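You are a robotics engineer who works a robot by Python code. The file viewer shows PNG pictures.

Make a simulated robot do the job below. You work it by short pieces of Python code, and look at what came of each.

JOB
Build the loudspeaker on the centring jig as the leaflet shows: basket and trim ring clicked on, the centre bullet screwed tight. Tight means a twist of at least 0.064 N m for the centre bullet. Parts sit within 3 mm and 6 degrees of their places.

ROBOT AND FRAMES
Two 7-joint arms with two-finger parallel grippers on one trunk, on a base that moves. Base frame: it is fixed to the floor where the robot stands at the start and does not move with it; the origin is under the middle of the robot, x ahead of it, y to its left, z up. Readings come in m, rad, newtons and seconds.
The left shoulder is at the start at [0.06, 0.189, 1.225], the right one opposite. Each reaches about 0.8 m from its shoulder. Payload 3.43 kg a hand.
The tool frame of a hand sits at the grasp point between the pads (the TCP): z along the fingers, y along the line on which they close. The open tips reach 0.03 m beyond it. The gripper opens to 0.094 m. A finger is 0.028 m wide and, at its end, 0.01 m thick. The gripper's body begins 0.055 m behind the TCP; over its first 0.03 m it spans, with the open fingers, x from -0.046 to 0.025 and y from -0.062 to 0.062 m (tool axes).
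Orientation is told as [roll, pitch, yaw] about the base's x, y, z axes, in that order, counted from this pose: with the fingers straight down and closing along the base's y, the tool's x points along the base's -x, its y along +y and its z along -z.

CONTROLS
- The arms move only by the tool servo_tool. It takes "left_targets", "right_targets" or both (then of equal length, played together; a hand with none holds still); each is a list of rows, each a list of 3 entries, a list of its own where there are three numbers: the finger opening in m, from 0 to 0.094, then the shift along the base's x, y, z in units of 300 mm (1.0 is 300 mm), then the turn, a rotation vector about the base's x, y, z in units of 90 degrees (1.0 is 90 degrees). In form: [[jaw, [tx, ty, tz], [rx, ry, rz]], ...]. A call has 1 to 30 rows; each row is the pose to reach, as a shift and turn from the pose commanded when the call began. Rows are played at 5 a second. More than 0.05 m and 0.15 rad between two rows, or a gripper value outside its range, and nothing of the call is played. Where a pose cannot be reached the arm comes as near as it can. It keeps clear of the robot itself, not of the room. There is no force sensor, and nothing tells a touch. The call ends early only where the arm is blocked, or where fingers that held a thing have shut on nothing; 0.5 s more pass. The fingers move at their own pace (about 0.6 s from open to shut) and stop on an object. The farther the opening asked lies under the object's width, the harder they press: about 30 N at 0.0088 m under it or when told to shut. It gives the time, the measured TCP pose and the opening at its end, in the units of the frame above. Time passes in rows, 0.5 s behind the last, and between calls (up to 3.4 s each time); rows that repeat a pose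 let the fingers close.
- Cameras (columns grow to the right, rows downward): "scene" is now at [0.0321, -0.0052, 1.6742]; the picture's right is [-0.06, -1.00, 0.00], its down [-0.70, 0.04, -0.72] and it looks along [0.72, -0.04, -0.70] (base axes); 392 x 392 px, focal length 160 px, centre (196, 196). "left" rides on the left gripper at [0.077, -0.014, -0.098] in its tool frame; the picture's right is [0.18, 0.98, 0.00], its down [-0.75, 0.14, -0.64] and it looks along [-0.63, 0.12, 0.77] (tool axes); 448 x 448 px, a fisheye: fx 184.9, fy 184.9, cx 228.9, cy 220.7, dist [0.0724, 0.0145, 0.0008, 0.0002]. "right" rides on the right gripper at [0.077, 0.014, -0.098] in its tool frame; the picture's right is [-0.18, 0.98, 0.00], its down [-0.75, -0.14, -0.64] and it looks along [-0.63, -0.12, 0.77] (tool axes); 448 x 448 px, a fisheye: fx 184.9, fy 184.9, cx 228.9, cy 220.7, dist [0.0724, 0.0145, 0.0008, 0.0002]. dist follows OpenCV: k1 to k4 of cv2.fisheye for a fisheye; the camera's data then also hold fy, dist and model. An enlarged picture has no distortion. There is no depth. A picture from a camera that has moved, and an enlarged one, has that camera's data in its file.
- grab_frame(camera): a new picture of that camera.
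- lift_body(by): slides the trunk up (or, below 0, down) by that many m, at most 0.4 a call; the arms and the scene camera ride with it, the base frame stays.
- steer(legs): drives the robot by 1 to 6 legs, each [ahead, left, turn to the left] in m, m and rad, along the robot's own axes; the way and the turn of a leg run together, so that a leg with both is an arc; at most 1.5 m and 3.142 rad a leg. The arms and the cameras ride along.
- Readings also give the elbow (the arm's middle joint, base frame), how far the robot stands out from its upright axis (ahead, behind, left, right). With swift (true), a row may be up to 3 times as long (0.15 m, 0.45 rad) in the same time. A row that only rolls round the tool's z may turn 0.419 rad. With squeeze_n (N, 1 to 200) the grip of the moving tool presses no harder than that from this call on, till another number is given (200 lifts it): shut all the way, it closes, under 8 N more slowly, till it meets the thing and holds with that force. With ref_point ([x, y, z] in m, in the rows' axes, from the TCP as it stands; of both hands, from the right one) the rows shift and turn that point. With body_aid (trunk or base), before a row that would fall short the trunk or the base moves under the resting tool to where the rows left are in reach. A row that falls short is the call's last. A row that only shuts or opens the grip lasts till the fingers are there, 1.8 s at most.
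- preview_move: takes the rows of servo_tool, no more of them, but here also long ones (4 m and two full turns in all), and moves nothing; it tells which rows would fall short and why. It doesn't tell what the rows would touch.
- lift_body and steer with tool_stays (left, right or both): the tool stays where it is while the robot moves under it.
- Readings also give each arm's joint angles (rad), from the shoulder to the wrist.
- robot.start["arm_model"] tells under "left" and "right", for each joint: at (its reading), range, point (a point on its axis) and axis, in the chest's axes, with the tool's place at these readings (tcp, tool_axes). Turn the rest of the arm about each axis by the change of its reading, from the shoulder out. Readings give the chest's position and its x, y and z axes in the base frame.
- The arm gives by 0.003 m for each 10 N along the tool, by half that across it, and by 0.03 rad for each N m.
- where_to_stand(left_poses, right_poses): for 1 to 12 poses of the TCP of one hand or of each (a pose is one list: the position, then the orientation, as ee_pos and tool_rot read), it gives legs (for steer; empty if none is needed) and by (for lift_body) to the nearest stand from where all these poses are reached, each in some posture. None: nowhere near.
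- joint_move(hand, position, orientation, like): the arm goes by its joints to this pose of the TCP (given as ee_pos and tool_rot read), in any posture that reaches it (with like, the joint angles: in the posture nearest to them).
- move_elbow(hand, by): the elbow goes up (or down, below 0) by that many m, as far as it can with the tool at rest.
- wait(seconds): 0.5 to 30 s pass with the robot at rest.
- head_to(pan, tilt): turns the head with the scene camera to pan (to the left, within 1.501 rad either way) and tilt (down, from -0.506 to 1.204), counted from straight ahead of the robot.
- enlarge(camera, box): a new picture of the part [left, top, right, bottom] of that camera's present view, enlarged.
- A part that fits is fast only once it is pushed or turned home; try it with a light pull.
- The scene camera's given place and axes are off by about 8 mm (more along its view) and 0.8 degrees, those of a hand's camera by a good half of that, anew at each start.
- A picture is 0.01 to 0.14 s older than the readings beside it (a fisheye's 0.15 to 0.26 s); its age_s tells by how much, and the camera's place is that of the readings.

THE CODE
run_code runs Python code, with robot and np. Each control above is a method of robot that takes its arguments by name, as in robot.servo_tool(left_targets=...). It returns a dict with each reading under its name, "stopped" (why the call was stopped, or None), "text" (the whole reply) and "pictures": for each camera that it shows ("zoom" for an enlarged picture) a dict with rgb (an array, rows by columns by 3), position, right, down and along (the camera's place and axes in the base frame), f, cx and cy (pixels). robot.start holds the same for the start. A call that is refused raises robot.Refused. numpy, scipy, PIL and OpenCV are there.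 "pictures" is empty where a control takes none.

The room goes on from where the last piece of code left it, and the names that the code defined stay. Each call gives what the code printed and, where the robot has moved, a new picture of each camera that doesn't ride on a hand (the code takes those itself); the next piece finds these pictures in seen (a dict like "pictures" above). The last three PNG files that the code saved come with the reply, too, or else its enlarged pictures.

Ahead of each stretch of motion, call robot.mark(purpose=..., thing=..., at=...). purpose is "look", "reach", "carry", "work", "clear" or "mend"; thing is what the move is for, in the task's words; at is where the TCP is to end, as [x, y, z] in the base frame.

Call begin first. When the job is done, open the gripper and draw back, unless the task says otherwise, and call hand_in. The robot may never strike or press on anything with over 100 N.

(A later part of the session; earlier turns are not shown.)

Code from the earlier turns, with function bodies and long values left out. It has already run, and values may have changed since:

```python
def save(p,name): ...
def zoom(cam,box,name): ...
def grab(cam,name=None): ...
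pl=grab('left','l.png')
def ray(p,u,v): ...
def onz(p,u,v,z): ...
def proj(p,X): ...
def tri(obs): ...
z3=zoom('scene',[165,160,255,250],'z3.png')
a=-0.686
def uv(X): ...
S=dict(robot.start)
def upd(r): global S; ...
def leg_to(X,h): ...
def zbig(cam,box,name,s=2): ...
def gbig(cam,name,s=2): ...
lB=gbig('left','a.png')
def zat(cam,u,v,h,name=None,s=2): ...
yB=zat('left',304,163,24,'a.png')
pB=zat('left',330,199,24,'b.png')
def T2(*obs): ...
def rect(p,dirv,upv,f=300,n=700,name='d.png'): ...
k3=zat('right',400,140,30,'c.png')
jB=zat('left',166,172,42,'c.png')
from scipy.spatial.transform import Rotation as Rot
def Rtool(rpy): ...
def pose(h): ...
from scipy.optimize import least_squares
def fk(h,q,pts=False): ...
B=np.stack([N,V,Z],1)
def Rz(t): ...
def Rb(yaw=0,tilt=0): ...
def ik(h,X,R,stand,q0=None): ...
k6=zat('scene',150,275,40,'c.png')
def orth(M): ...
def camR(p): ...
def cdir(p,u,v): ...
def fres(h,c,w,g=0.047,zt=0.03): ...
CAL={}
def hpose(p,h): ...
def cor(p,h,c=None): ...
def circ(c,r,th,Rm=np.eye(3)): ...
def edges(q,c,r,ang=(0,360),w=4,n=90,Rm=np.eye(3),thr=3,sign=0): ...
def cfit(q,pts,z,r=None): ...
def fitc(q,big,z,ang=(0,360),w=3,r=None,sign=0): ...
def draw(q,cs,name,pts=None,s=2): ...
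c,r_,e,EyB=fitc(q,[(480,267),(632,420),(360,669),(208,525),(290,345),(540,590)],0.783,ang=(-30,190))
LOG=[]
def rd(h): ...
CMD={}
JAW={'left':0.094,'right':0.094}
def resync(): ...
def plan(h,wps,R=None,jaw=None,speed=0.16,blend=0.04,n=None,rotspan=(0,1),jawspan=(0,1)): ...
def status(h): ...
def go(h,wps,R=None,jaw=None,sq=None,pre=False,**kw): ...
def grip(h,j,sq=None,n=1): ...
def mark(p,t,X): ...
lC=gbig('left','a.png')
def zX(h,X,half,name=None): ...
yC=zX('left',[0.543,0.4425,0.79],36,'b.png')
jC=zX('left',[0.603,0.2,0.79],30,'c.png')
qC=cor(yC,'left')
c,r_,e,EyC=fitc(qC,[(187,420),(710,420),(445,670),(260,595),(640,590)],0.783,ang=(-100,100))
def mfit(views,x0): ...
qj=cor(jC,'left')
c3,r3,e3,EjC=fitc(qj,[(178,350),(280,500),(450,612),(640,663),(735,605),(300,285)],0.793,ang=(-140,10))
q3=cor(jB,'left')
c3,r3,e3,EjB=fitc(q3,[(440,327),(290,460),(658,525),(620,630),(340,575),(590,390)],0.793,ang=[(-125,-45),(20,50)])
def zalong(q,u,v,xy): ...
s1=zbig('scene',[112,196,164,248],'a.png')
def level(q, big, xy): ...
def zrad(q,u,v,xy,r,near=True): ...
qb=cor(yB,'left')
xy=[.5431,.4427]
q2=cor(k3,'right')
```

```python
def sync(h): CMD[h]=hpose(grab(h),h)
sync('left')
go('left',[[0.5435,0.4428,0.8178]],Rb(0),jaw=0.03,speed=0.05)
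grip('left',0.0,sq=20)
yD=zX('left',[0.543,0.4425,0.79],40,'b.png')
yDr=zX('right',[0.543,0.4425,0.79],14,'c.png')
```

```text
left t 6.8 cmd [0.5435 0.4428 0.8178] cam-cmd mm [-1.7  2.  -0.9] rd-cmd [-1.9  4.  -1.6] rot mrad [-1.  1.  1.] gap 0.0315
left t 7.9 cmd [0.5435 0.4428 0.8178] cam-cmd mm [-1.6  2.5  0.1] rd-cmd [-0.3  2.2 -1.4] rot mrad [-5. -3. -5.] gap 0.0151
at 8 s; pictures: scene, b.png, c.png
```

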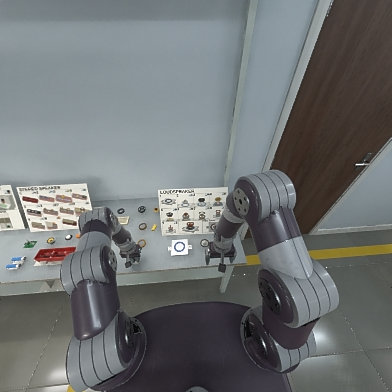

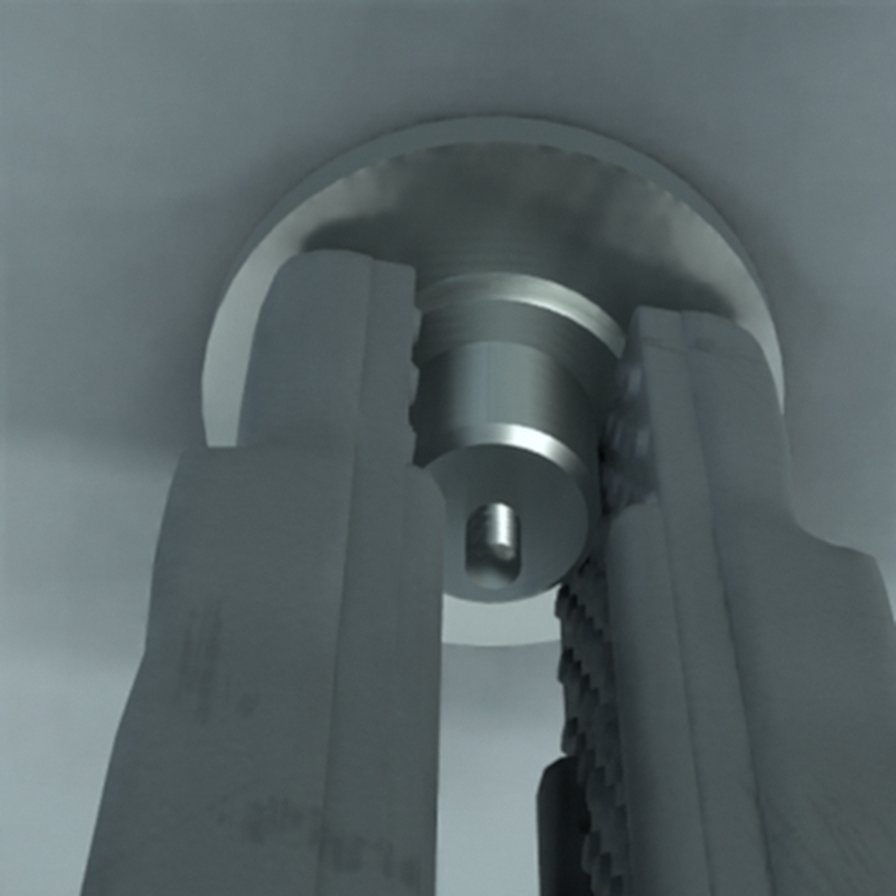

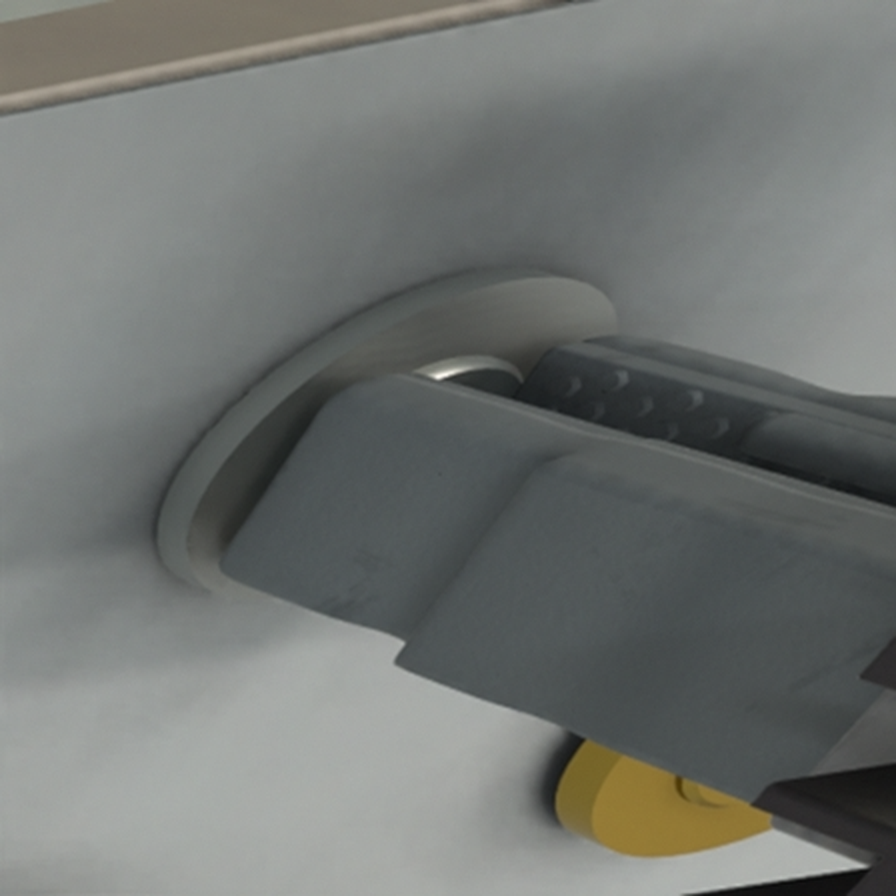

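```python
qD=cor(yD,'left')
print('pole top',cfit(qD,np.array([(495,444),(587,520),(492,602),(430,468),(560,470)])/2,0.7984))
print('disc',cfit(qD,np.array([(495,141),(203,400),(784,395),(500,645),(300,205),(690,205)])/2,0.783))
jD=zX('left',[0.603,0.2,0.79],26,'c.png'); qj2=cor(jD,'left')
def refit(q,c,r,ang=(0,360),w=5,fixr=False,sign=0):
    r0=r
    for ww in (w,3,2):
        E=np.vstack([edges(q,c,r,a_,ww,sign=sign).reshape(-1,2) for a_ in (ang if isinstance(ang,list) else [ang])]); c,r,e=cfit(q,E,c[2],r0 if fixr else None)
    return c,r,e,E
draw(qj2,[([0.6017,0.2003,0.7978],0.0335)],'c.png',[proj(qj2,[0.5529,0.2489,0.7934])])
print(refit(qj2,[0.6017,0.2003,0.7978],0.0335,(-140,10),w=8)[:3])
print(S['text'])
```

```text
pole top (array([0.5427, 0.4455, 0.7984]), np.float64(0.006885436891224571), 0.02820158769579681)
disc (array([0.5428, 0.4455, 0.783 ]), np.float64(0.023004754654921338), 0.0218512618296602)
(array([0.6   , 0.2038, 0.7978]), np.float64(0.033313885811082994), 0.026059476820893684)
time: 7.9
left_ee_pos: [0.7022, 0.0003, 0.8164]
left_tool_rot: [-0.004, -0.004, -0.689]
left_finger_gap: 0.0151
left_joint angles: [0.316, 1.066, 0.454, 1.347, 0.021, 0.269, -0.326]
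left_elbow: [0.6013, 0.0423, 1.2747]
right_ee_pos: [0.3297, -0.2553, 1.0081]
right_tool_rot: [0.001, 0.003, -0.698]
right_finger_gap: 0.0941
right_joint angles: [-0.246, 0.281, 0.476, 2.15, 0.0, 0.236, 0.246]
right_elbow: [0.2414, -0.2117, 1.4718]
left joints allow a turn about the tool's z of: [2.618, -3.316]
trunk travel left (down, up): [-0.797, 0.193]
robot x, y, heading: [0.1559, 0.0497, -0.699]
stands out: [0.496, 0.252, 0.363, 0.268]
chest position: [0.1584, 0.0486, 1.224]
chest axes: [[0.7661, -0.6427, -0.0015], [0.6427, 0.7661, -0.0002], [0.0013, -0.0008, 1.0]]
head pan, tilt: [-0.061, 0.77]
at 8 s; pictures: c.png
```

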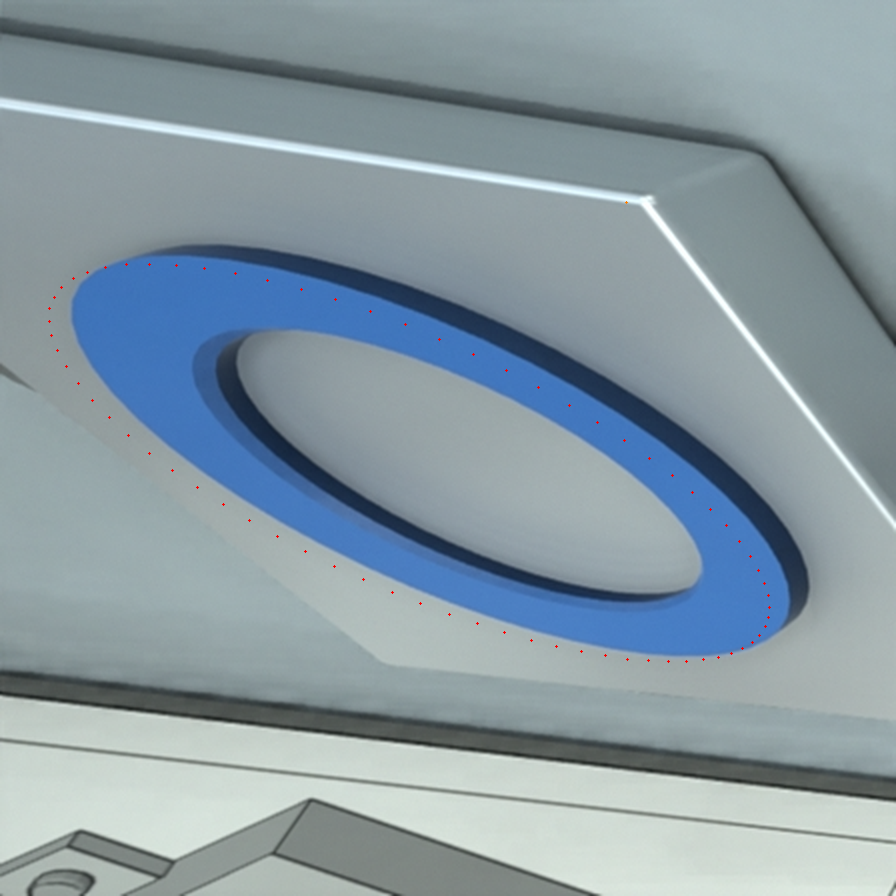

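```python
def inhand(p,h,X):
    P,R=hpose(p,h); return R.T@(np.array(X)-P)
held=inhand(yD,'left',[0.5428,0.4455,0.783]); print(held)
CMD['left']=(CMD['left'][0]+np.array([-1.3,2.3,-0.9])/1000,CMD['left'][1])
mark('carry','yoke (back plate with pole)',[0.601,0.2,0.832])
go('left',[[0.5425,0.445,0.868],[0.601,0.2,0.868],[0.601,0.2,0.840]],Rb(0),blend=0.03)
jE=zX('left',[0.602,0.2,0.80],48,'a.png'); sE=zbig('scene',[164,228,196,260],'b.png')
```

```text
[-0.0008  0.0004  0.0349]
left t 10.3 cmd [0.601 0.2   0.84 ] cam-cmd mm [ 0.9 -0.7  1.2] rd-cmd [1.1 0.6 1.8] rot mrad [-4. -3. -5.] gap 0.0151
at 10 s; pictures: scene, a.png, b.png
```

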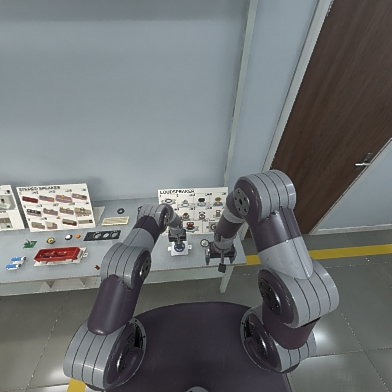

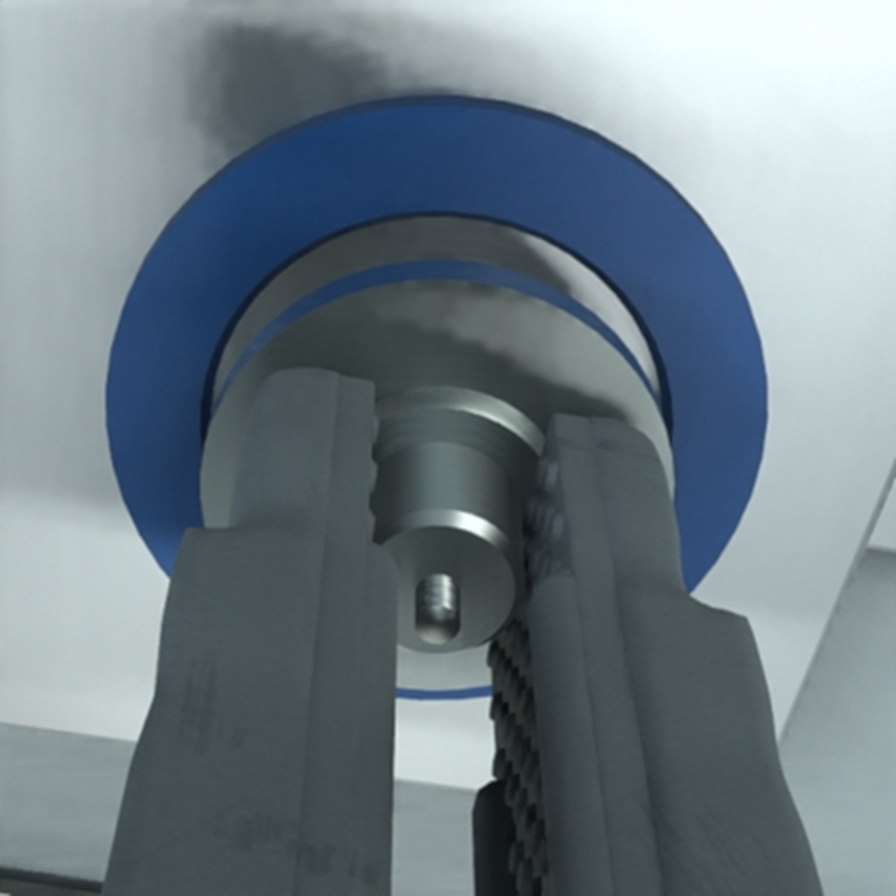

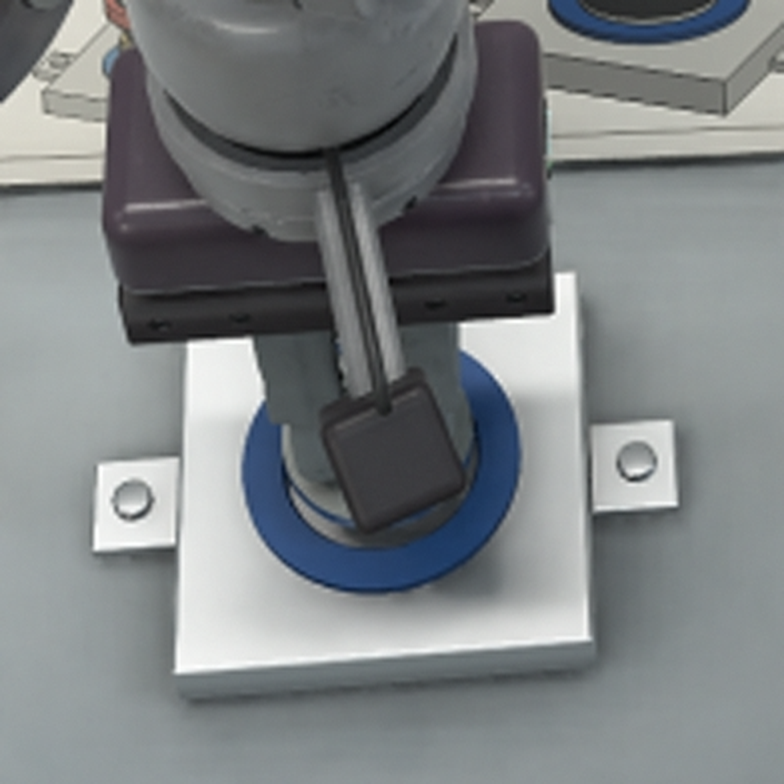

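```python
q=cor(jE,'left'); P,R=hpose(jE,'left'); H=P+R@held; print('held',H)
print('disc',cfit(q,np.array([(437,281),(201,480),(674,480),(440,689),(280,335),(600,337)])/2,H[2]))
for z in (0.796,0.7975,0.799):
    print(fitc(q,[(107,400),(767,400),(440,698),(150,548),(720,555),(440,107)],z,ang=[(60,120),(-120,-60),(-5,5)])[:3])
print(fitc(q,[(440,211),(201,415),(672,415),(280,265),(595,265)],0.7975,ang=(100,260),sign=1)[:3])
```

```text
held [0.6028 0.1996 0.8063]
disc (array([0.6028, 0.1996, 0.8063]), np.float64(0.02288511963648505), 0.04439533074087135)
(array([0.6018, 0.1992, 0.796 ]), np.float64(0.03350184256567039), 0.02848492222384813)
(array([0.601 , 0.199 , 0.7975]), np.float64(0.03315821083182126), 0.028307620974998837)
(array([0.6002, 0.1989, 0.799 ]), np.float64(0.03281457754696961), 0.028030624316877778)
(array([0.6009, 0.1991, 0.7975]), np.float64(0.02372509377598808), 0.015080098898756153)
at 10 s; pictures: none, as the robot has not moved
```

```python
def rel(h,*ds,**kw):
    P=CMD[h][0]; return go(h,[P+np.array(d)/1000 for d in ds],**kw)
rel('left',[-0.7,-0.3,-3],[-0.7,-0.3,-9.8],n=4)
jF=zX('left',[0.602,0.2,0.797],48,'a.png')
q=cor(jF,'left'); P,R=hpose(jF,'left'); H=P+R@held; print('held',H)
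for z in (0.795,0.797): print(refit(q,[.602,.1992,z],.0335,[(60,120),(-120,-60)],w=8)[:3])
```

```text
left t 11.5 cmd [0.6003 0.1997 0.8302] cam-cmd mm [ 1.1 -1.1  1.3] rd-cmd [ 1.9 -0.4 -0.6] rot mrad [-3. -7. -3.] gap 0.0151
held [0.6024 0.1988 0.7966]
(array([0.6019, 0.1989, 0.795 ]), np.float64(0.033574124410519796), 0.029832287167817773)
(array([0.6007, 0.1987, 0.797 ]), np.float64(0.03308473299538795), 0.029375874872627356)
at 12 s; pictures: scene, a.png
```

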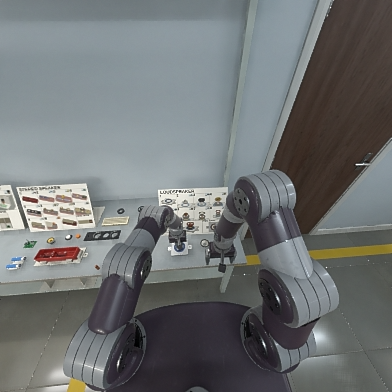

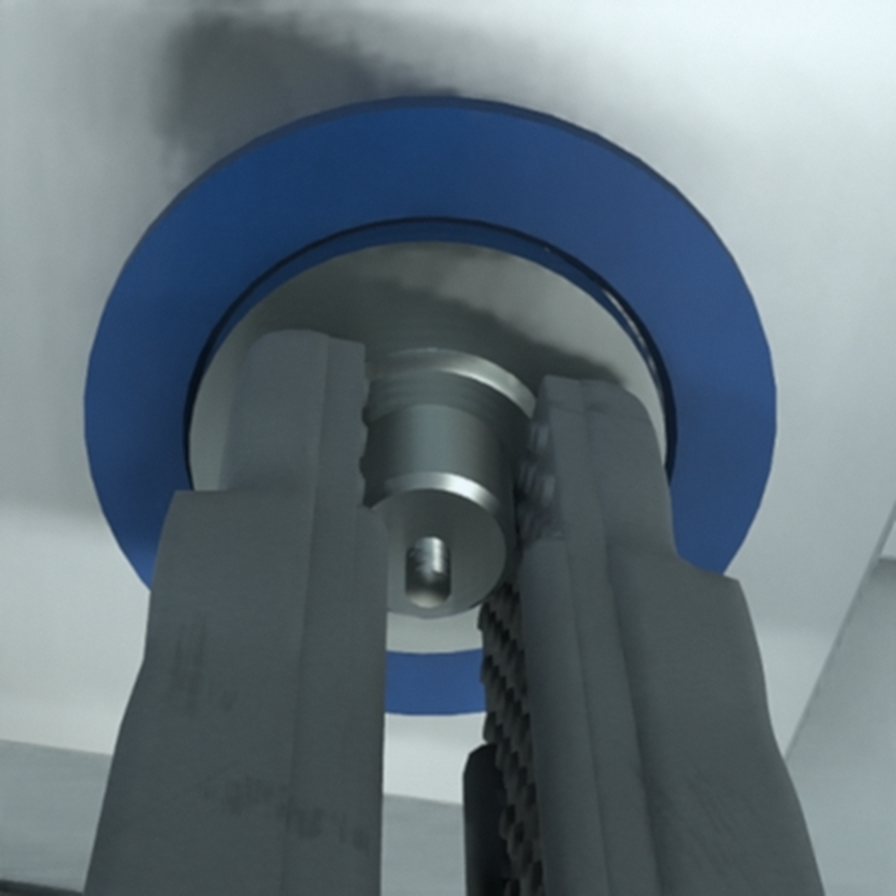

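```python
ZT=0.779
qL=cor(lB,'left'); qLC=cor(lC,'left')
BL=onz(qL,439/2,436/2,ZT+.001); BR=onz(qL,100/2,382/2,ZT+.001); print(BL,BR,'stereo leaf',onz(qL,716/2,526/2,ZT),onz(qL,851/2,531/2,ZT))
qp=cor(pB,'left'); PL=fitc(qp,[(490,335),(603,425),(360,620),(243,525),(320,395),(520,555)],ZT+.0065,ang=(-30,120));print('plate',PL[:3])
obs=[(sE,175,673,[.5525,.2485,.793]),(sE,593,639,[.5525,.1495,.793]),(k6,265,251,[.543,.4427,.783]),(k6,133,162,PL[0]),(s1,757,598,BL),(z3,216,538,[.543,.4427,.783]),(z3,459,486,BL),(z3,176,436,PL[0])]
def scor(p,c=None):
    c=CAL['scene'] if c is None else c
    q=dict(p); Rc=B.T@camR(p); q['position']=B.T@p['position']+Rc@c[:3]; Rc=Rc@Rot.from_rotvec(c[3:]).as_matrix(); q['right'],q['down'],q['along']=Rc.T; return q
def f(c): return np.r_[np.concatenate([(onz(scor(p,c),u/2,v/2,X[2])-X)[:2] for p,u,v,X in obs])/0.002,c[:3]/0.008,c[3:]/0.014]
s=least_squares(f,np.zeros(6)); CAL['scene']=s.x; print(s.x,s.fun.round(1))
for n,(u,v,z) in dict(mag=(134,222,.789),bask=(448,195,.80),coil=(668,207,.79),wall=(400,35,ZT)).items(): print(n,onz(scor(s1),u/2,v/2,z))
for n,(u,v,z) in dict(mag=(149,95,.789),bask=(214,121,.80),st=(60,105,ZT),st2=(114,62,ZT)).items(): print(n,onz(scor(z3),u,v,z))
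s2=zbig('scene',[60,178,130,248],'a.png')
print('ring',onz(cor(pl,'left'),60,270,0.785), 'coil',onz(cor(pl,'left'),77,272,0.789))
```

```text
[0.6973 0.3126 0.78  ] [ 0.6844 -0.1115  0.78  ] stereo leaf [0.8038 0.7725 0.779 ] [0.8022 1.2159 0.779 ]
plate (array([0.6045, 0.5321, 0.7855]), np.float64(0.022865379137936317), 0.014651676563531835)
[-0.0002 -0.002  -0.0075 -0.0006 -0.0008  0.013 ] [ 0.1 -0.2  0.1  0.2  0.3 -0.1  0.2 -0.3 -0.2 -0.5 -1.2  0.1  0.4  0.
 -0.   0.4 -0.  -0.2 -0.9 -0.  -0.1  0.9]
mag [0.9282 0.6265 0.789 ]
bask [0.9222 0.4725 0.8   ]
coil [0.9139 0.368  0.79  ]
wall [1.0578 0.5241 0.779 ]
mag [0.929  0.6314 0.789 ]
bask [0.9239 0.4777 0.8   ]
st [0.8116 0.7672 0.779 ]
st2 [0.9886 0.7637 0.779 ]
ring [1.002 0.31  0.785] coil [0.9156 0.3692 0.789 ]
at 12 s; pictures: a.png
```

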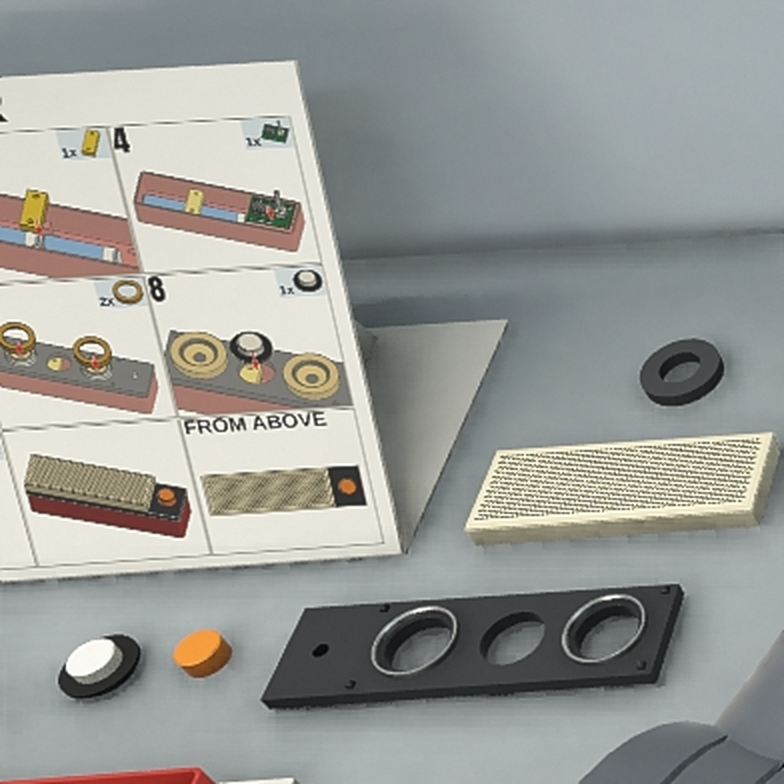

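```python
tg=dict(jig=[.602,.2,.83],jighi=[.6,.2,.93],plate=[.6045,.532,.81],bullet=[.52,.65,.82],mag=[.928,.628,.81],bask=[.922,.474,.82],coil=[.914,.368,.82],coilhi=[.914,.368,.9])
st=(0.295,0.345,1.1,-10)
for k,v in tg.items():
    q_,e,Pj=ik('left',v,Rb(0),st); print(k,round(e,4),q_.round(2),round(np.linalg.norm(Pj[5]-Pj[1]),3))
def go2(a1,a2):
    n=max(len(plan('left',**a1)[0]),len(plan('right',**a2)[0]))
    r1,e1,j1=plan('left',n=n,**a1); r2,e2,j2=plan('right',n=n,**a2)
    r=upd(robot.servo_tool(left_targets=r1,right_targets=r2)); CMD['left']=e1;CMD['right']=e2;JAW['left']=j1;JAW['right']=j2
    status('left');status('right')
mark('clear','yoke (back plate with pole)',[0.55,0.42,1.01])
grip('left',0.03)
go2(dict(wps=[[0.6,0.2,0.92],[0.55,0.42,1.01]],R=Rb(15),jaw=0.07,jawspan=(0.2,0.9),speed=0.2),dict(wps=[[0.435,-0.17,1.0]],R=Rb(25)))
```

```text
jig 0.0 [-0.8   0.65  0.43  1.67  0.    0.39  0.97] 0.393
jighi 0.0 [-0.81  0.43  0.33  1.76  0.    0.62  0.98] 0.388
plate 0.0 [ 0.23  0.38  0.73  2.14  0.   -0.11 -0.05] 0.236
bullet 0.0 [ 0.94  0.3   0.77  2.25  0.01 -0.19 -0.77] 0.202
mag 0.0 [ 0.37  1.29  0.05  0.87 -0.    0.94 -0.19] 0.56
bask 0.0 [ 0.09  1.19  0.1   0.98 -0.    0.88  0.09] 0.544
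coil 0.0 [-0.11  1.25  0.06  0.9   0.    0.93  0.28] 0.556
coilhi 0.0084 [-0.11  1.17 -0.22  1.21  0.    0.94  0.28] 0.539
left t 12.3 cmd [0.6003 0.1997 0.8302] cam-cmd mm [-0.1 -0.9 -0.5] rd-cmd [ 2.  -0.7 -0.8] rot mrad [-4. -4. -5.] gap 0.0303
left t 15.4 cmd [0.55 0.42 1.01] cam-cmd mm [-0.2 -2.7 -0.4] rd-cmd [-0.3 -0.9 -0.8] rot mrad [-1. -1. -6.] gap 0.0697
right t 15.4 cmd [ 0.435 -0.17   1.   ] cam-cmd mm [-1.5  1.7 -1.2] rd-cmd [-1.2  1.  -1.2] rot mrad [ 3.  6. -1.] gap 0.0941
at 15 s; pictures: scene
```

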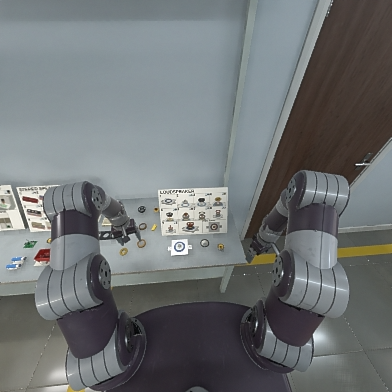

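```python
tg['maghi']=[.928,.628,.87]
for st in [(0.305,0.345,1.13,-10),(0.315,0.345,1.14,-10),(0.315,0.345,1.16,-10)]:
  print(st)
  for k,v in tg.items():
    q_,e,Pj=ik('left',v,Rb(0),st); print(' ',k,round(e,4),q_.round(2),round(np.linalg.norm(Pj[5]-Pj[1]),3))
s3=zbig('scene',[156,184,232,260],'a.png')
jG=zX('left',[0.602,0.2,0.80],16,'b.png')
```

```text
(0.305, 0.345, 1.13, -10)
  jig 0.0 [-0.82  0.71  0.46  1.65  0.    0.32  0.99] 0.393
  jighi 0.0 [-0.83  0.47  0.37  1.77  0.    0.53  1.  ] 0.381
  plate 0.0 [ 0.23  0.46  0.81  2.08  0.   -0.21 -0.06] 0.239
  bullet 0.0 [ 0.98  0.39  0.86  2.18  0.   -0.28 -0.81] 0.208
  mag 0.0 [ 0.37  1.32  0.07  0.89 -0.    0.86 -0.2 ] 0.556
  bask 0.0 [ 0.09  1.21  0.13  1.   -0.    0.8   0.09] 0.539
  coil 0.0 [-0.11  1.27  0.09  0.93  0.    0.85  0.29] 0.551
  coilhi 0.0 [-0.11  1.15 -0.05  1.1   0.    0.94  0.29] 0.542
  maghi 0.0 [ 0.37  1.17  0.08  0.97 -0.    0.92 -0.2 ] 0.546
(0.315, 0.345, 1.14, -10)
  jig 0.0 [-0.85  0.73  0.47  1.65  0.    0.29  1.02] 0.391
  jighi 0.0 [-0.85  0.48  0.39  1.78  0.    0.49  1.02] 0.375
  plate 0.0 [ 0.23  0.49  0.84  2.07  0.   -0.26 -0.06] 0.236
  bullet 0.0 [ 1.02  0.42  0.89  2.15  0.   -0.33 -0.85] 0.208
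  mag 0.0 [ 0.38  1.29  0.1   0.94 -0.    0.8  -0.2 ] 0.548
  bask 0.0 [ 0.08  1.2   0.15  1.05 -0.    0.75  0.09] 0.532
  coil 0.0 [-0.12  1.25  0.11  0.97  0.    0.8   0.29] 0.544
  coilhi 0.0 [-0.12  1.06  0.12  1.07  0.    0.9   0.29] 0.533
  maghi 0.0 [ 0.38  1.14  0.11  1.03 -0.    0.86 -0.2 ] 0.538
(0.315, 0.345, 1.16, -10)
  jig 0.0 [-0.85  0.78  0.48  1.62  0.    0.26  1.02] 0.397
  jighi 0.0 [-0.85  0.52  0.41  1.76  0.    0.44  1.02] 0.376
  plate 0.0 [ 0.23  0.56  0.87  2.01  0.   -0.3  -0.06] 0.247
  bullet 0.0 [ 1.02  0.49  0.93  2.09  0.   -0.37 -0.85] 0.22
  mag 0.0 [ 0.38  1.36  0.09  0.9  -0.    0.79 -0.2 ] 0.553
  bask 0.0 [ 0.08  1.25  0.15  1.01 -0.    0.73  0.09] 0.536
  coil 0.0 [-0.12  1.31  0.11  0.94  0.    0.79  0.29] 0.548
  coilhi 0.0 [-0.12  1.1   0.12  1.05  0.    0.87  0.29] 0.534
  maghi 0.0 [ 0.38  1.19  0.11  1.   -0.    0.84 -0.2 ] 0.541
at 15 s; pictures: a.png, b.png
```

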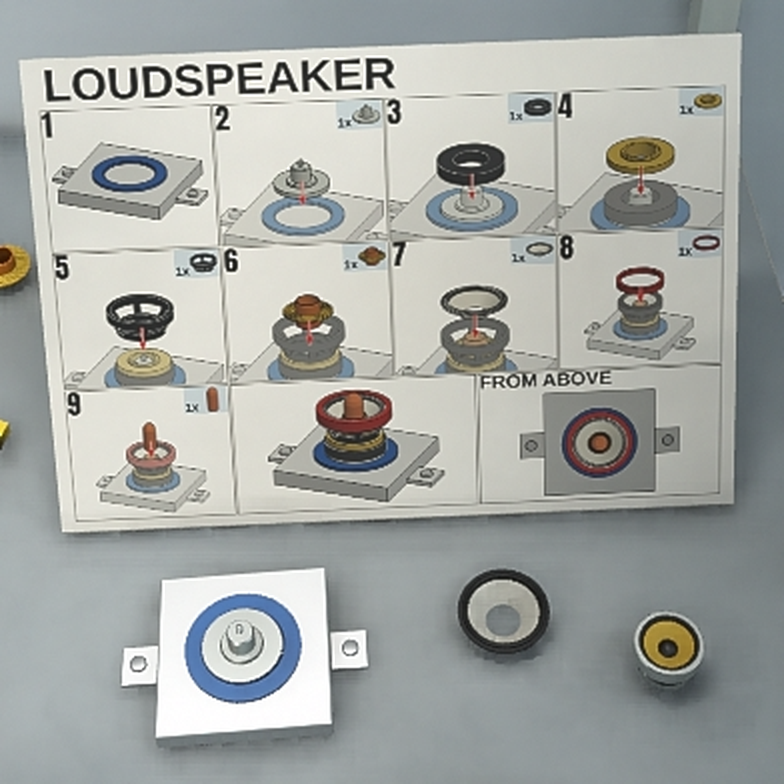

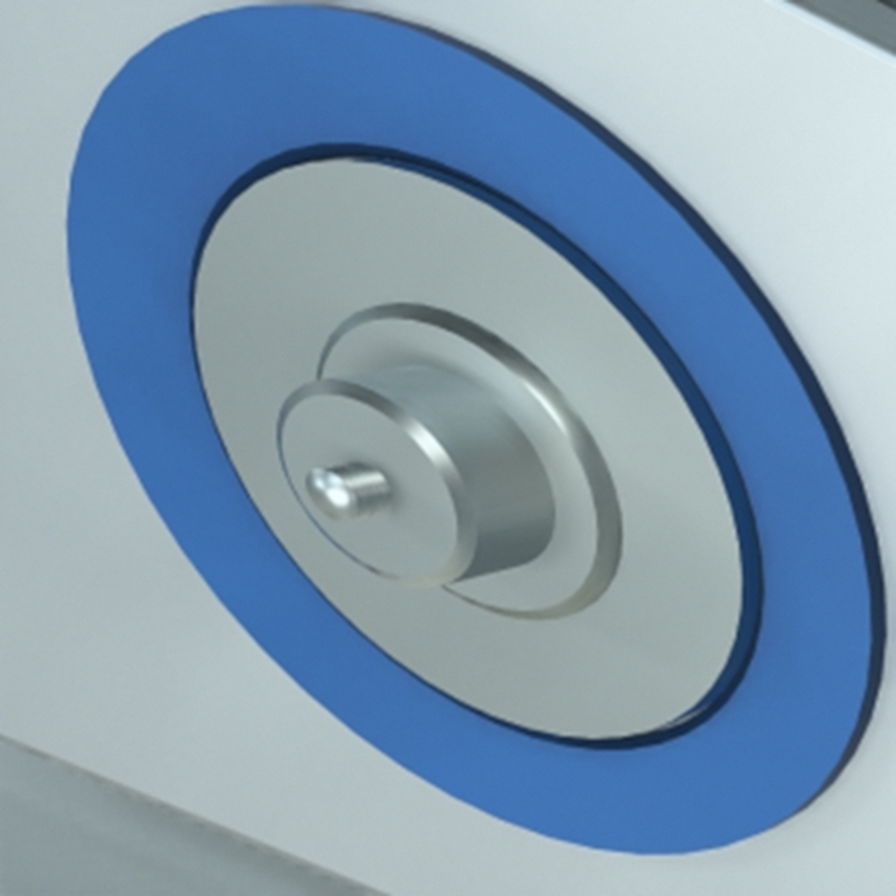

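```python
mark('reach','magnet ring',[0.928,0.628,0.811])
r=upd(robot.steer(legs=[leg_to(B@np.array([0.315,0.345,0]),a-np.radians(10))]))
r=upd(robot.lift_body(by=-0.085)); print(r['text'])
resync(); print(CMD, uv(np.array(S['chest position'])))
lH=gbig('left','a.png'); rH=gbig('right','b.png')
```

```text
time: 19.5
left_ee_pos: [0.9789, -0.0887, 0.925]
left_tool_rot: [-0.002, -0.005, -0.585]
left_finger_gap: 0.0697
left_joint angles: [0.248, 0.545, 0.4, 1.628, 0.002, 0.562, 0.021]
left_elbow: [0.8359, 0.0115, 1.3405]
right_ee_pos: [0.4619, -0.3922, 0.9143]
right_tool_rot: [-0.001, -0.002, -0.408]
right_finger_gap: 0.0941
right_joint angles: [0.375, 0.365, 0.464, 2.026, 0.002, 0.286, -0.824]
right_elbow: [0.4252, -0.2925, 1.3722]
trunk travel left (down, up): [-0.712, 0.278]
robot x, y, heading: [0.4617, 0.0671, -0.854]
stands out: [0.505, 0.26, 0.341, 0.364]
chest position: [0.4632, 0.0654, 1.1391]
chest axes: [[0.6558, -0.755, -0.0014], [0.755, 0.6558, 0.0], [0.0009, -0.001, 1.0]]
head pan, tilt: [-0.061, 0.77]
{'left': (array([0.8144, 0.5513, 0.925 ]), array([[-0.9951, -0.0993,  0.0032],
       [-0.0993,  0.9951,  0.0003],
       [-0.0032,  0.    , -1.    ]])), 'right': (array([ 0.6054, -0.0113,  0.9161]), array([[-0.9613, -0.2756, -0.0015],
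       [-0.2756,  0.9613,  0.002 ],
       [ 0.0009,  0.0023, -1.    ]]))} [0.317  0.344  1.1391]
at 20 s; pictures: scene, a.png, b.png
```

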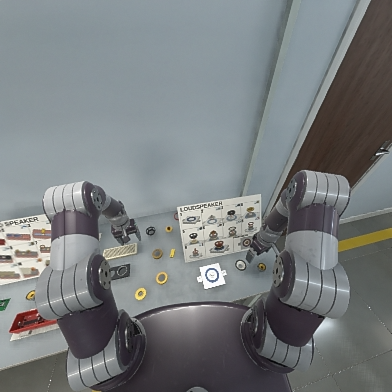

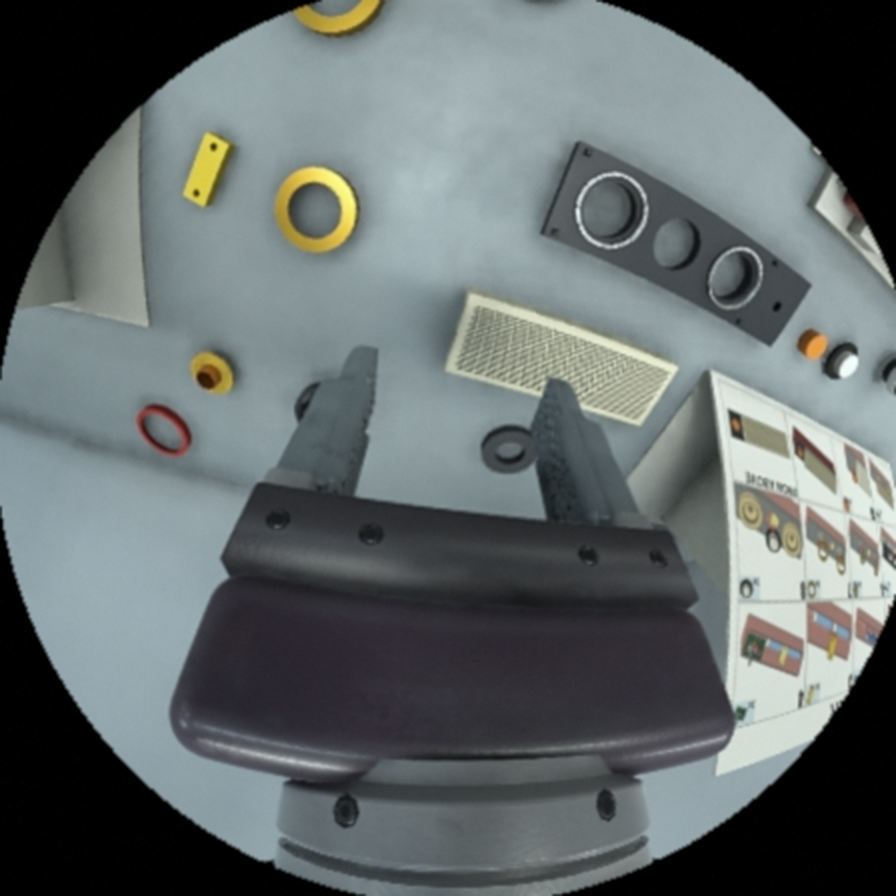

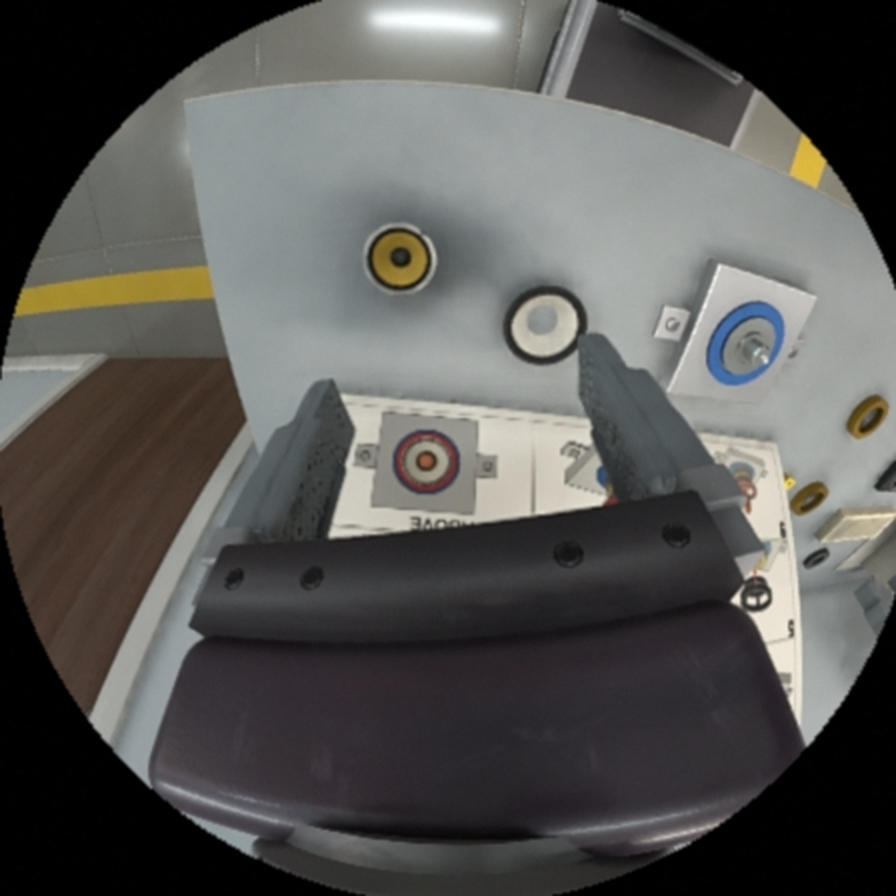

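```python
mH=zat('left',255,224,20,'a.png'); cH=zat('left',106,186,16,'b.png'); gH=zat('left',82,215,18,'c.png')
jHr=zX('right',[0.602,0.2,0.805],30); coneH=zat('right',273,163,28)
q=cor(lH,'left'); print('plate corner',onz(q,149/2,326/2,ZT),'wall',onz(q,100/2,450/2,ZT),onz(q,245/2,485/2,ZT))
qr=cor(rH,'right');print('leaf',onz(qr,777/2,444/2,ZT))
```

```text
plate corner [0.888  0.3057 0.779 ] wall [1.0681 0.1834 0.779 ] [1.0591 0.383  0.779 ]
leaf [0.6984 0.3243 0.779 ]
at 20 s; pictures: a.png, b.png, c.png
```

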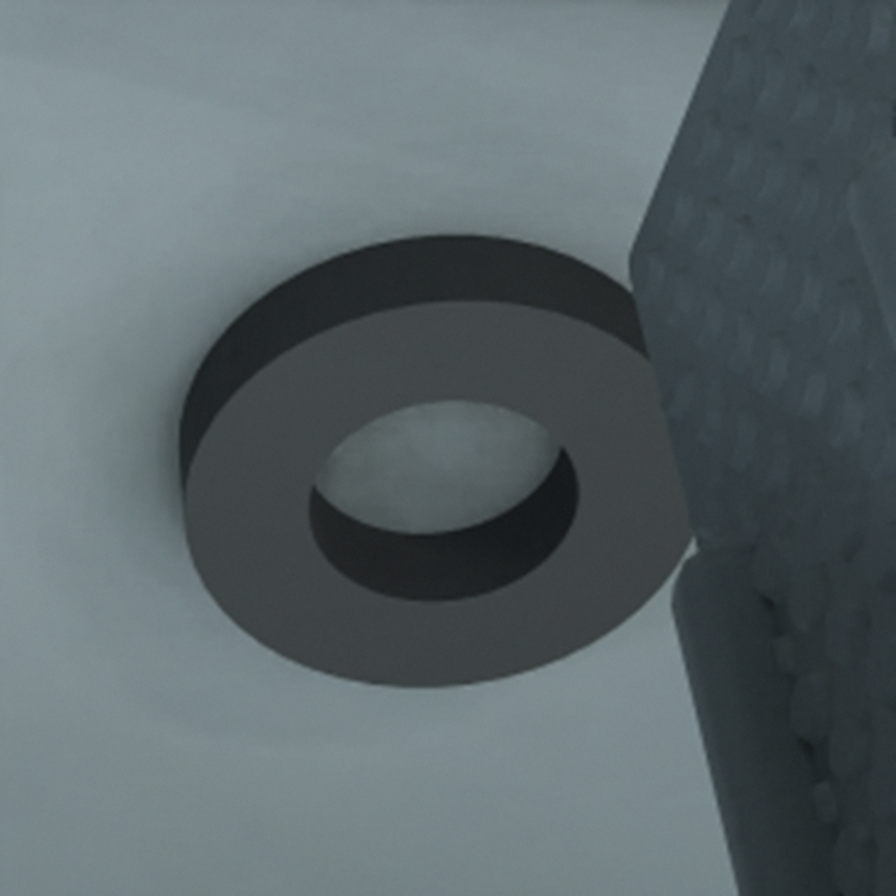

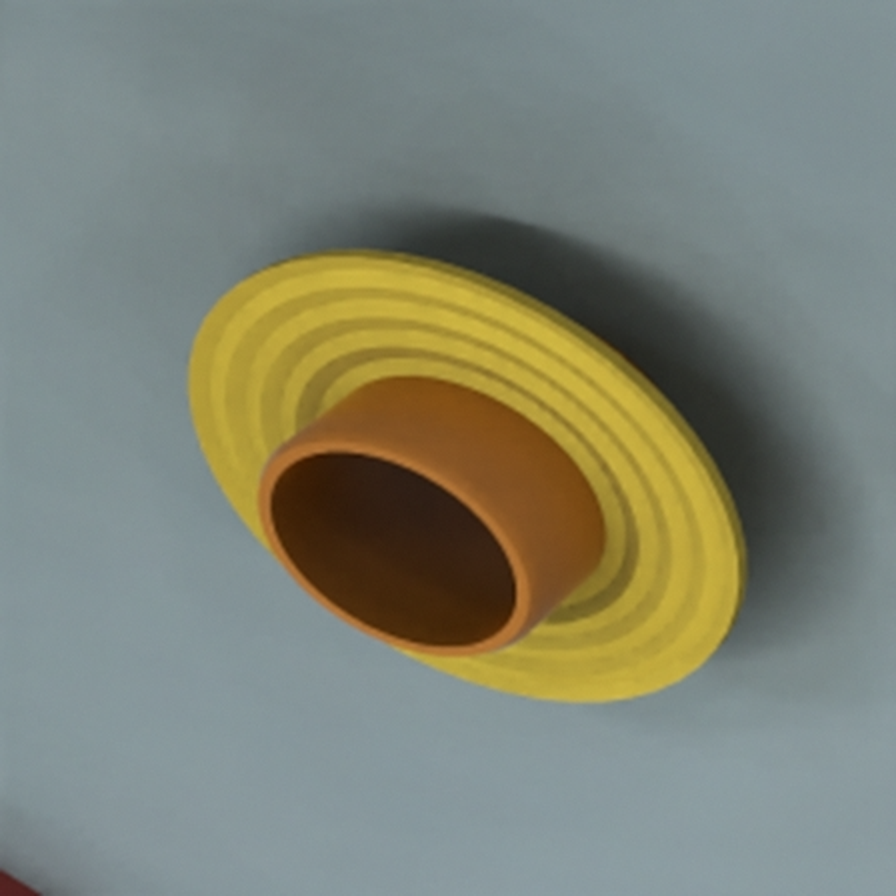

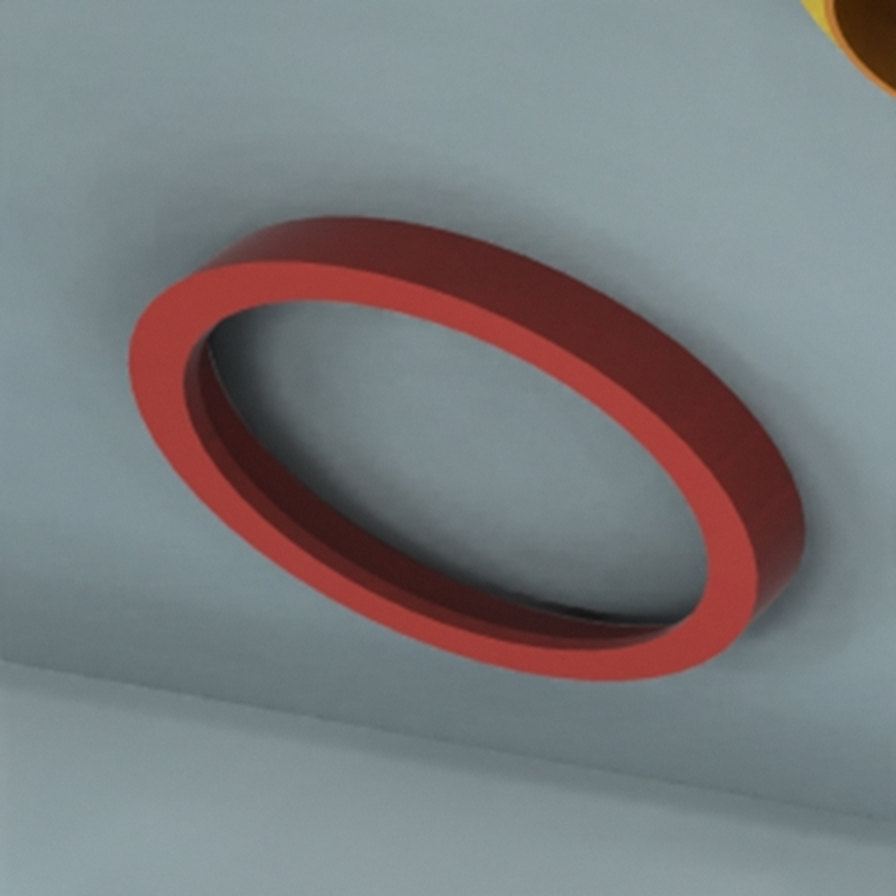

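```python
q=cor(mH,'left'); mb=fitc(q,[(460,235),(180,440),(300,280),(600,272)],ZT,ang=(160,280)); print('mag bottom',mb[:3])
print('mag top',level(q,[(470,301),(185,510),(420,687),(650,605),(270,648)],mb[0]),level(q,[(460,400),(310,515),(430,601),(578,490)],mb[0]))
q=cor(gH,'left'); gb=fitc(q,[(345,216),(500,250),(700,362),(804,520)],ZT,ang=(80,200)); print('ring bottom',gb[:3])
print('ring top',level(q,[(280,262),(129,365),(300,575),(610,681),(757,575),(600,372)],gb[0]),level(q,[(310,299),(184,385),(320,555),(590,648),(708,565),(600,410)],gb[0]))
print('back edge',onz(q,0,330,ZT),onz(q,448,410,ZT))
mark('reach','magnet ring',[mb[0][0],mb[0][1],0.811])
go('left',[[mb[0][0]-0.01,mb[0][1]-0.007,0.875],[mb[0][0],mb[0][1],0.838]],Rb(5),jaw=0.068,blend=0.06)
mI=zX('left',mb[0]+[0,0,.005],44,'a.png'); lI=gbig('left','b.png'); gI=zX('left',gb[0],22,'c.png')
```

```text
mag bottom (array([0.9283, 0.6309, 0.779 ]), np.float64(0.024761015925693956), 0.01652959009909062)
mag top (array([0.7889, 0.0248]), array([ 0.05, -0.14, -0.16,  0.4 , -0.15])) (array([0.7888, 0.0128]), array([ 0.09, -0.11,  0.08, -0.05]))
ring bottom (array([1.0015, 0.2995, 0.779 ]), np.float64(0.02987580252577268), 0.01800076744605701)
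ring top (array([0.7876, 0.0298]), array([-0.04,  0.23, -0.33,  0.23, -0.03, -0.06])) (array([0.7875, 0.0248]), array([ 0.21,  0.38, -0.34,  0.05, -0.03, -0.26]))
back edge [1.0584 0.2289 0.779 ] [1.058  0.3288 0.779 ]
left t 21.2 cmd [0.9283 0.6309 0.838 ] cam-cmd mm [ 0.2 -0.3  0.2] rd-cmd [1.2 0.4 0.2] rot mrad [ 1. -3.  3.] gap 0.0697
Traceback (most recent call last):
  File "code31", line 8, in <module>
    mI=zX('left',mb[0]+[0,0,.005],44,'a.png'); lI=gbig('left','b.png'); gI=zX('left',gb[0],22,'c.png')
                                                                           ~~^^^^^^^^^^^^^^^^^^^^^^^^^
  File "code18", line 47, in zX
    p=grab(h); u,v=proj(cor(p,h),np.array(X,float)); return zat(h,u,v,half,name)
                                                            ~~~^^^^^^^^^^^^^^^^^
  File "code9", line 3, in zat
    p=robot.enlarge(camera=cam,box=box)['pictures']['zoom']
      ~~~~~~~~~~~~~^^^^^^^^^^^^^^^^^^^^
Refused: -23 is not a number from 0 to 448
at 21 s; pictures: scene, a.png, b.png
```

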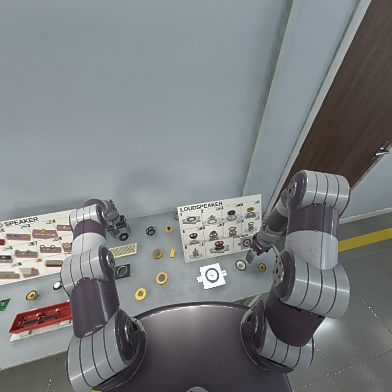

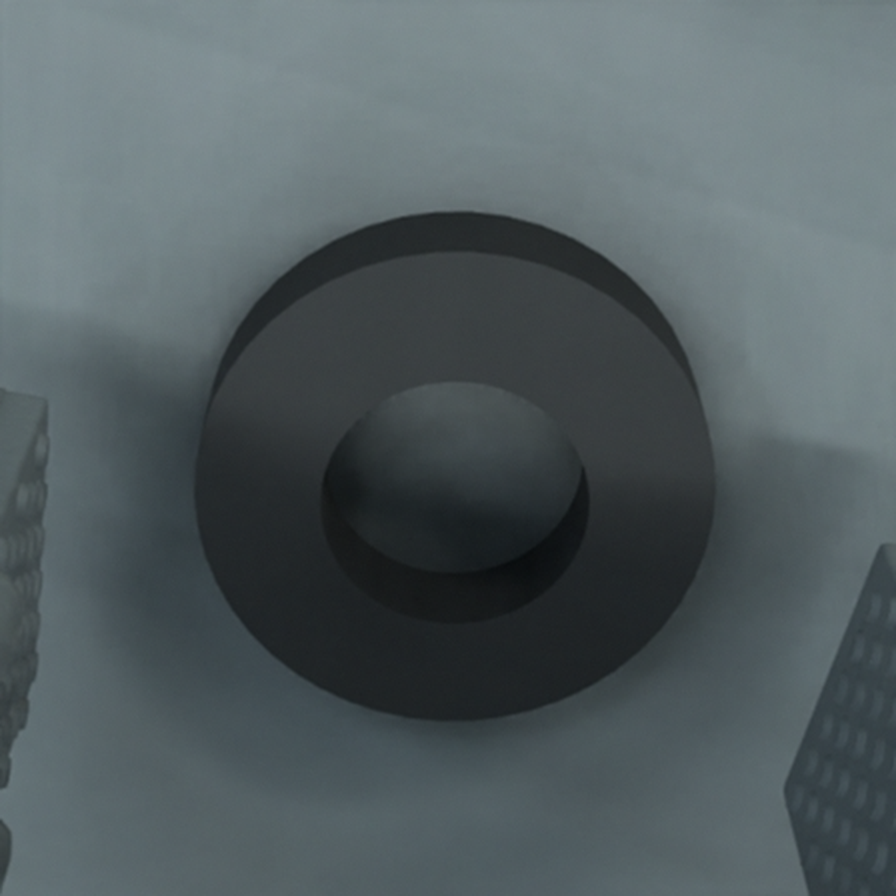

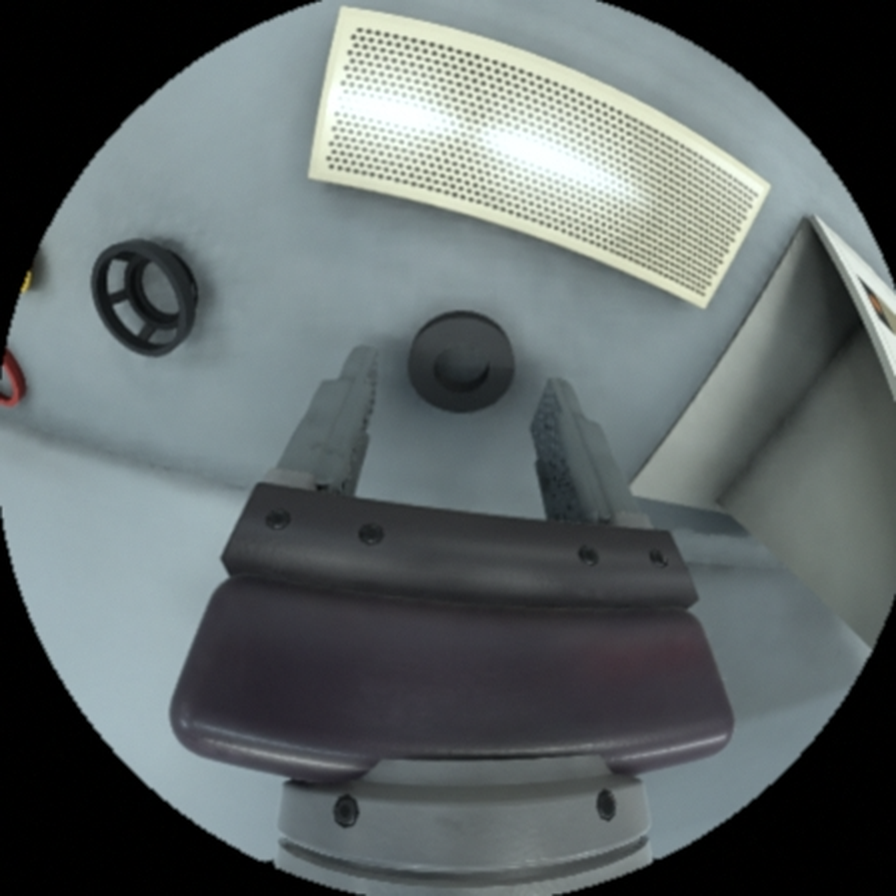

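```python
q=cor(mI,'left'); mt=refit(q,[.9283,.6309,.7889],.0248,(-100,100),w=8); print(mt[:3])
mt0=refit(cor(mH,'left'),[.9283,.6309,.7889],.0248,(-70,80),w=4); print(mt0[:3])
print(mfit([(q,mt[3]),(cor(mH,'left'),mt0[3])],[.928,.63,.789,.0248]))
print(level(q,[(455,211),(300,272),(610,265)],mt[0]),zrad(q,455,211,mt[0],mt[1]),cfit(q,np.array([(455,381),(321,503),(590,500),(455,623)])/2,.7889))
bI=zat('left',73,149,32,'a.png')
```

```text
(array([0.9292, 0.6318, 0.7889]), np.float64(0.02488738795548875), 0.018116864558818946)
(array([0.9284, 0.6309, 0.7889]), np.float64(0.024728566101859504), 0.024416366417584837)
(array([0.9313, 0.6325, 0.7849, 0.0255]), 0.08979740327838028)
(array([0.7734, 0.023 ]), array([ 0.02, -0.27,  0.26])) 0.7784956294120182 (array([0.929 , 0.6318, 0.7889]), np.float64(0.012930159211733324), 0.044570081952893977)
at 21 s; pictures: a.png
```

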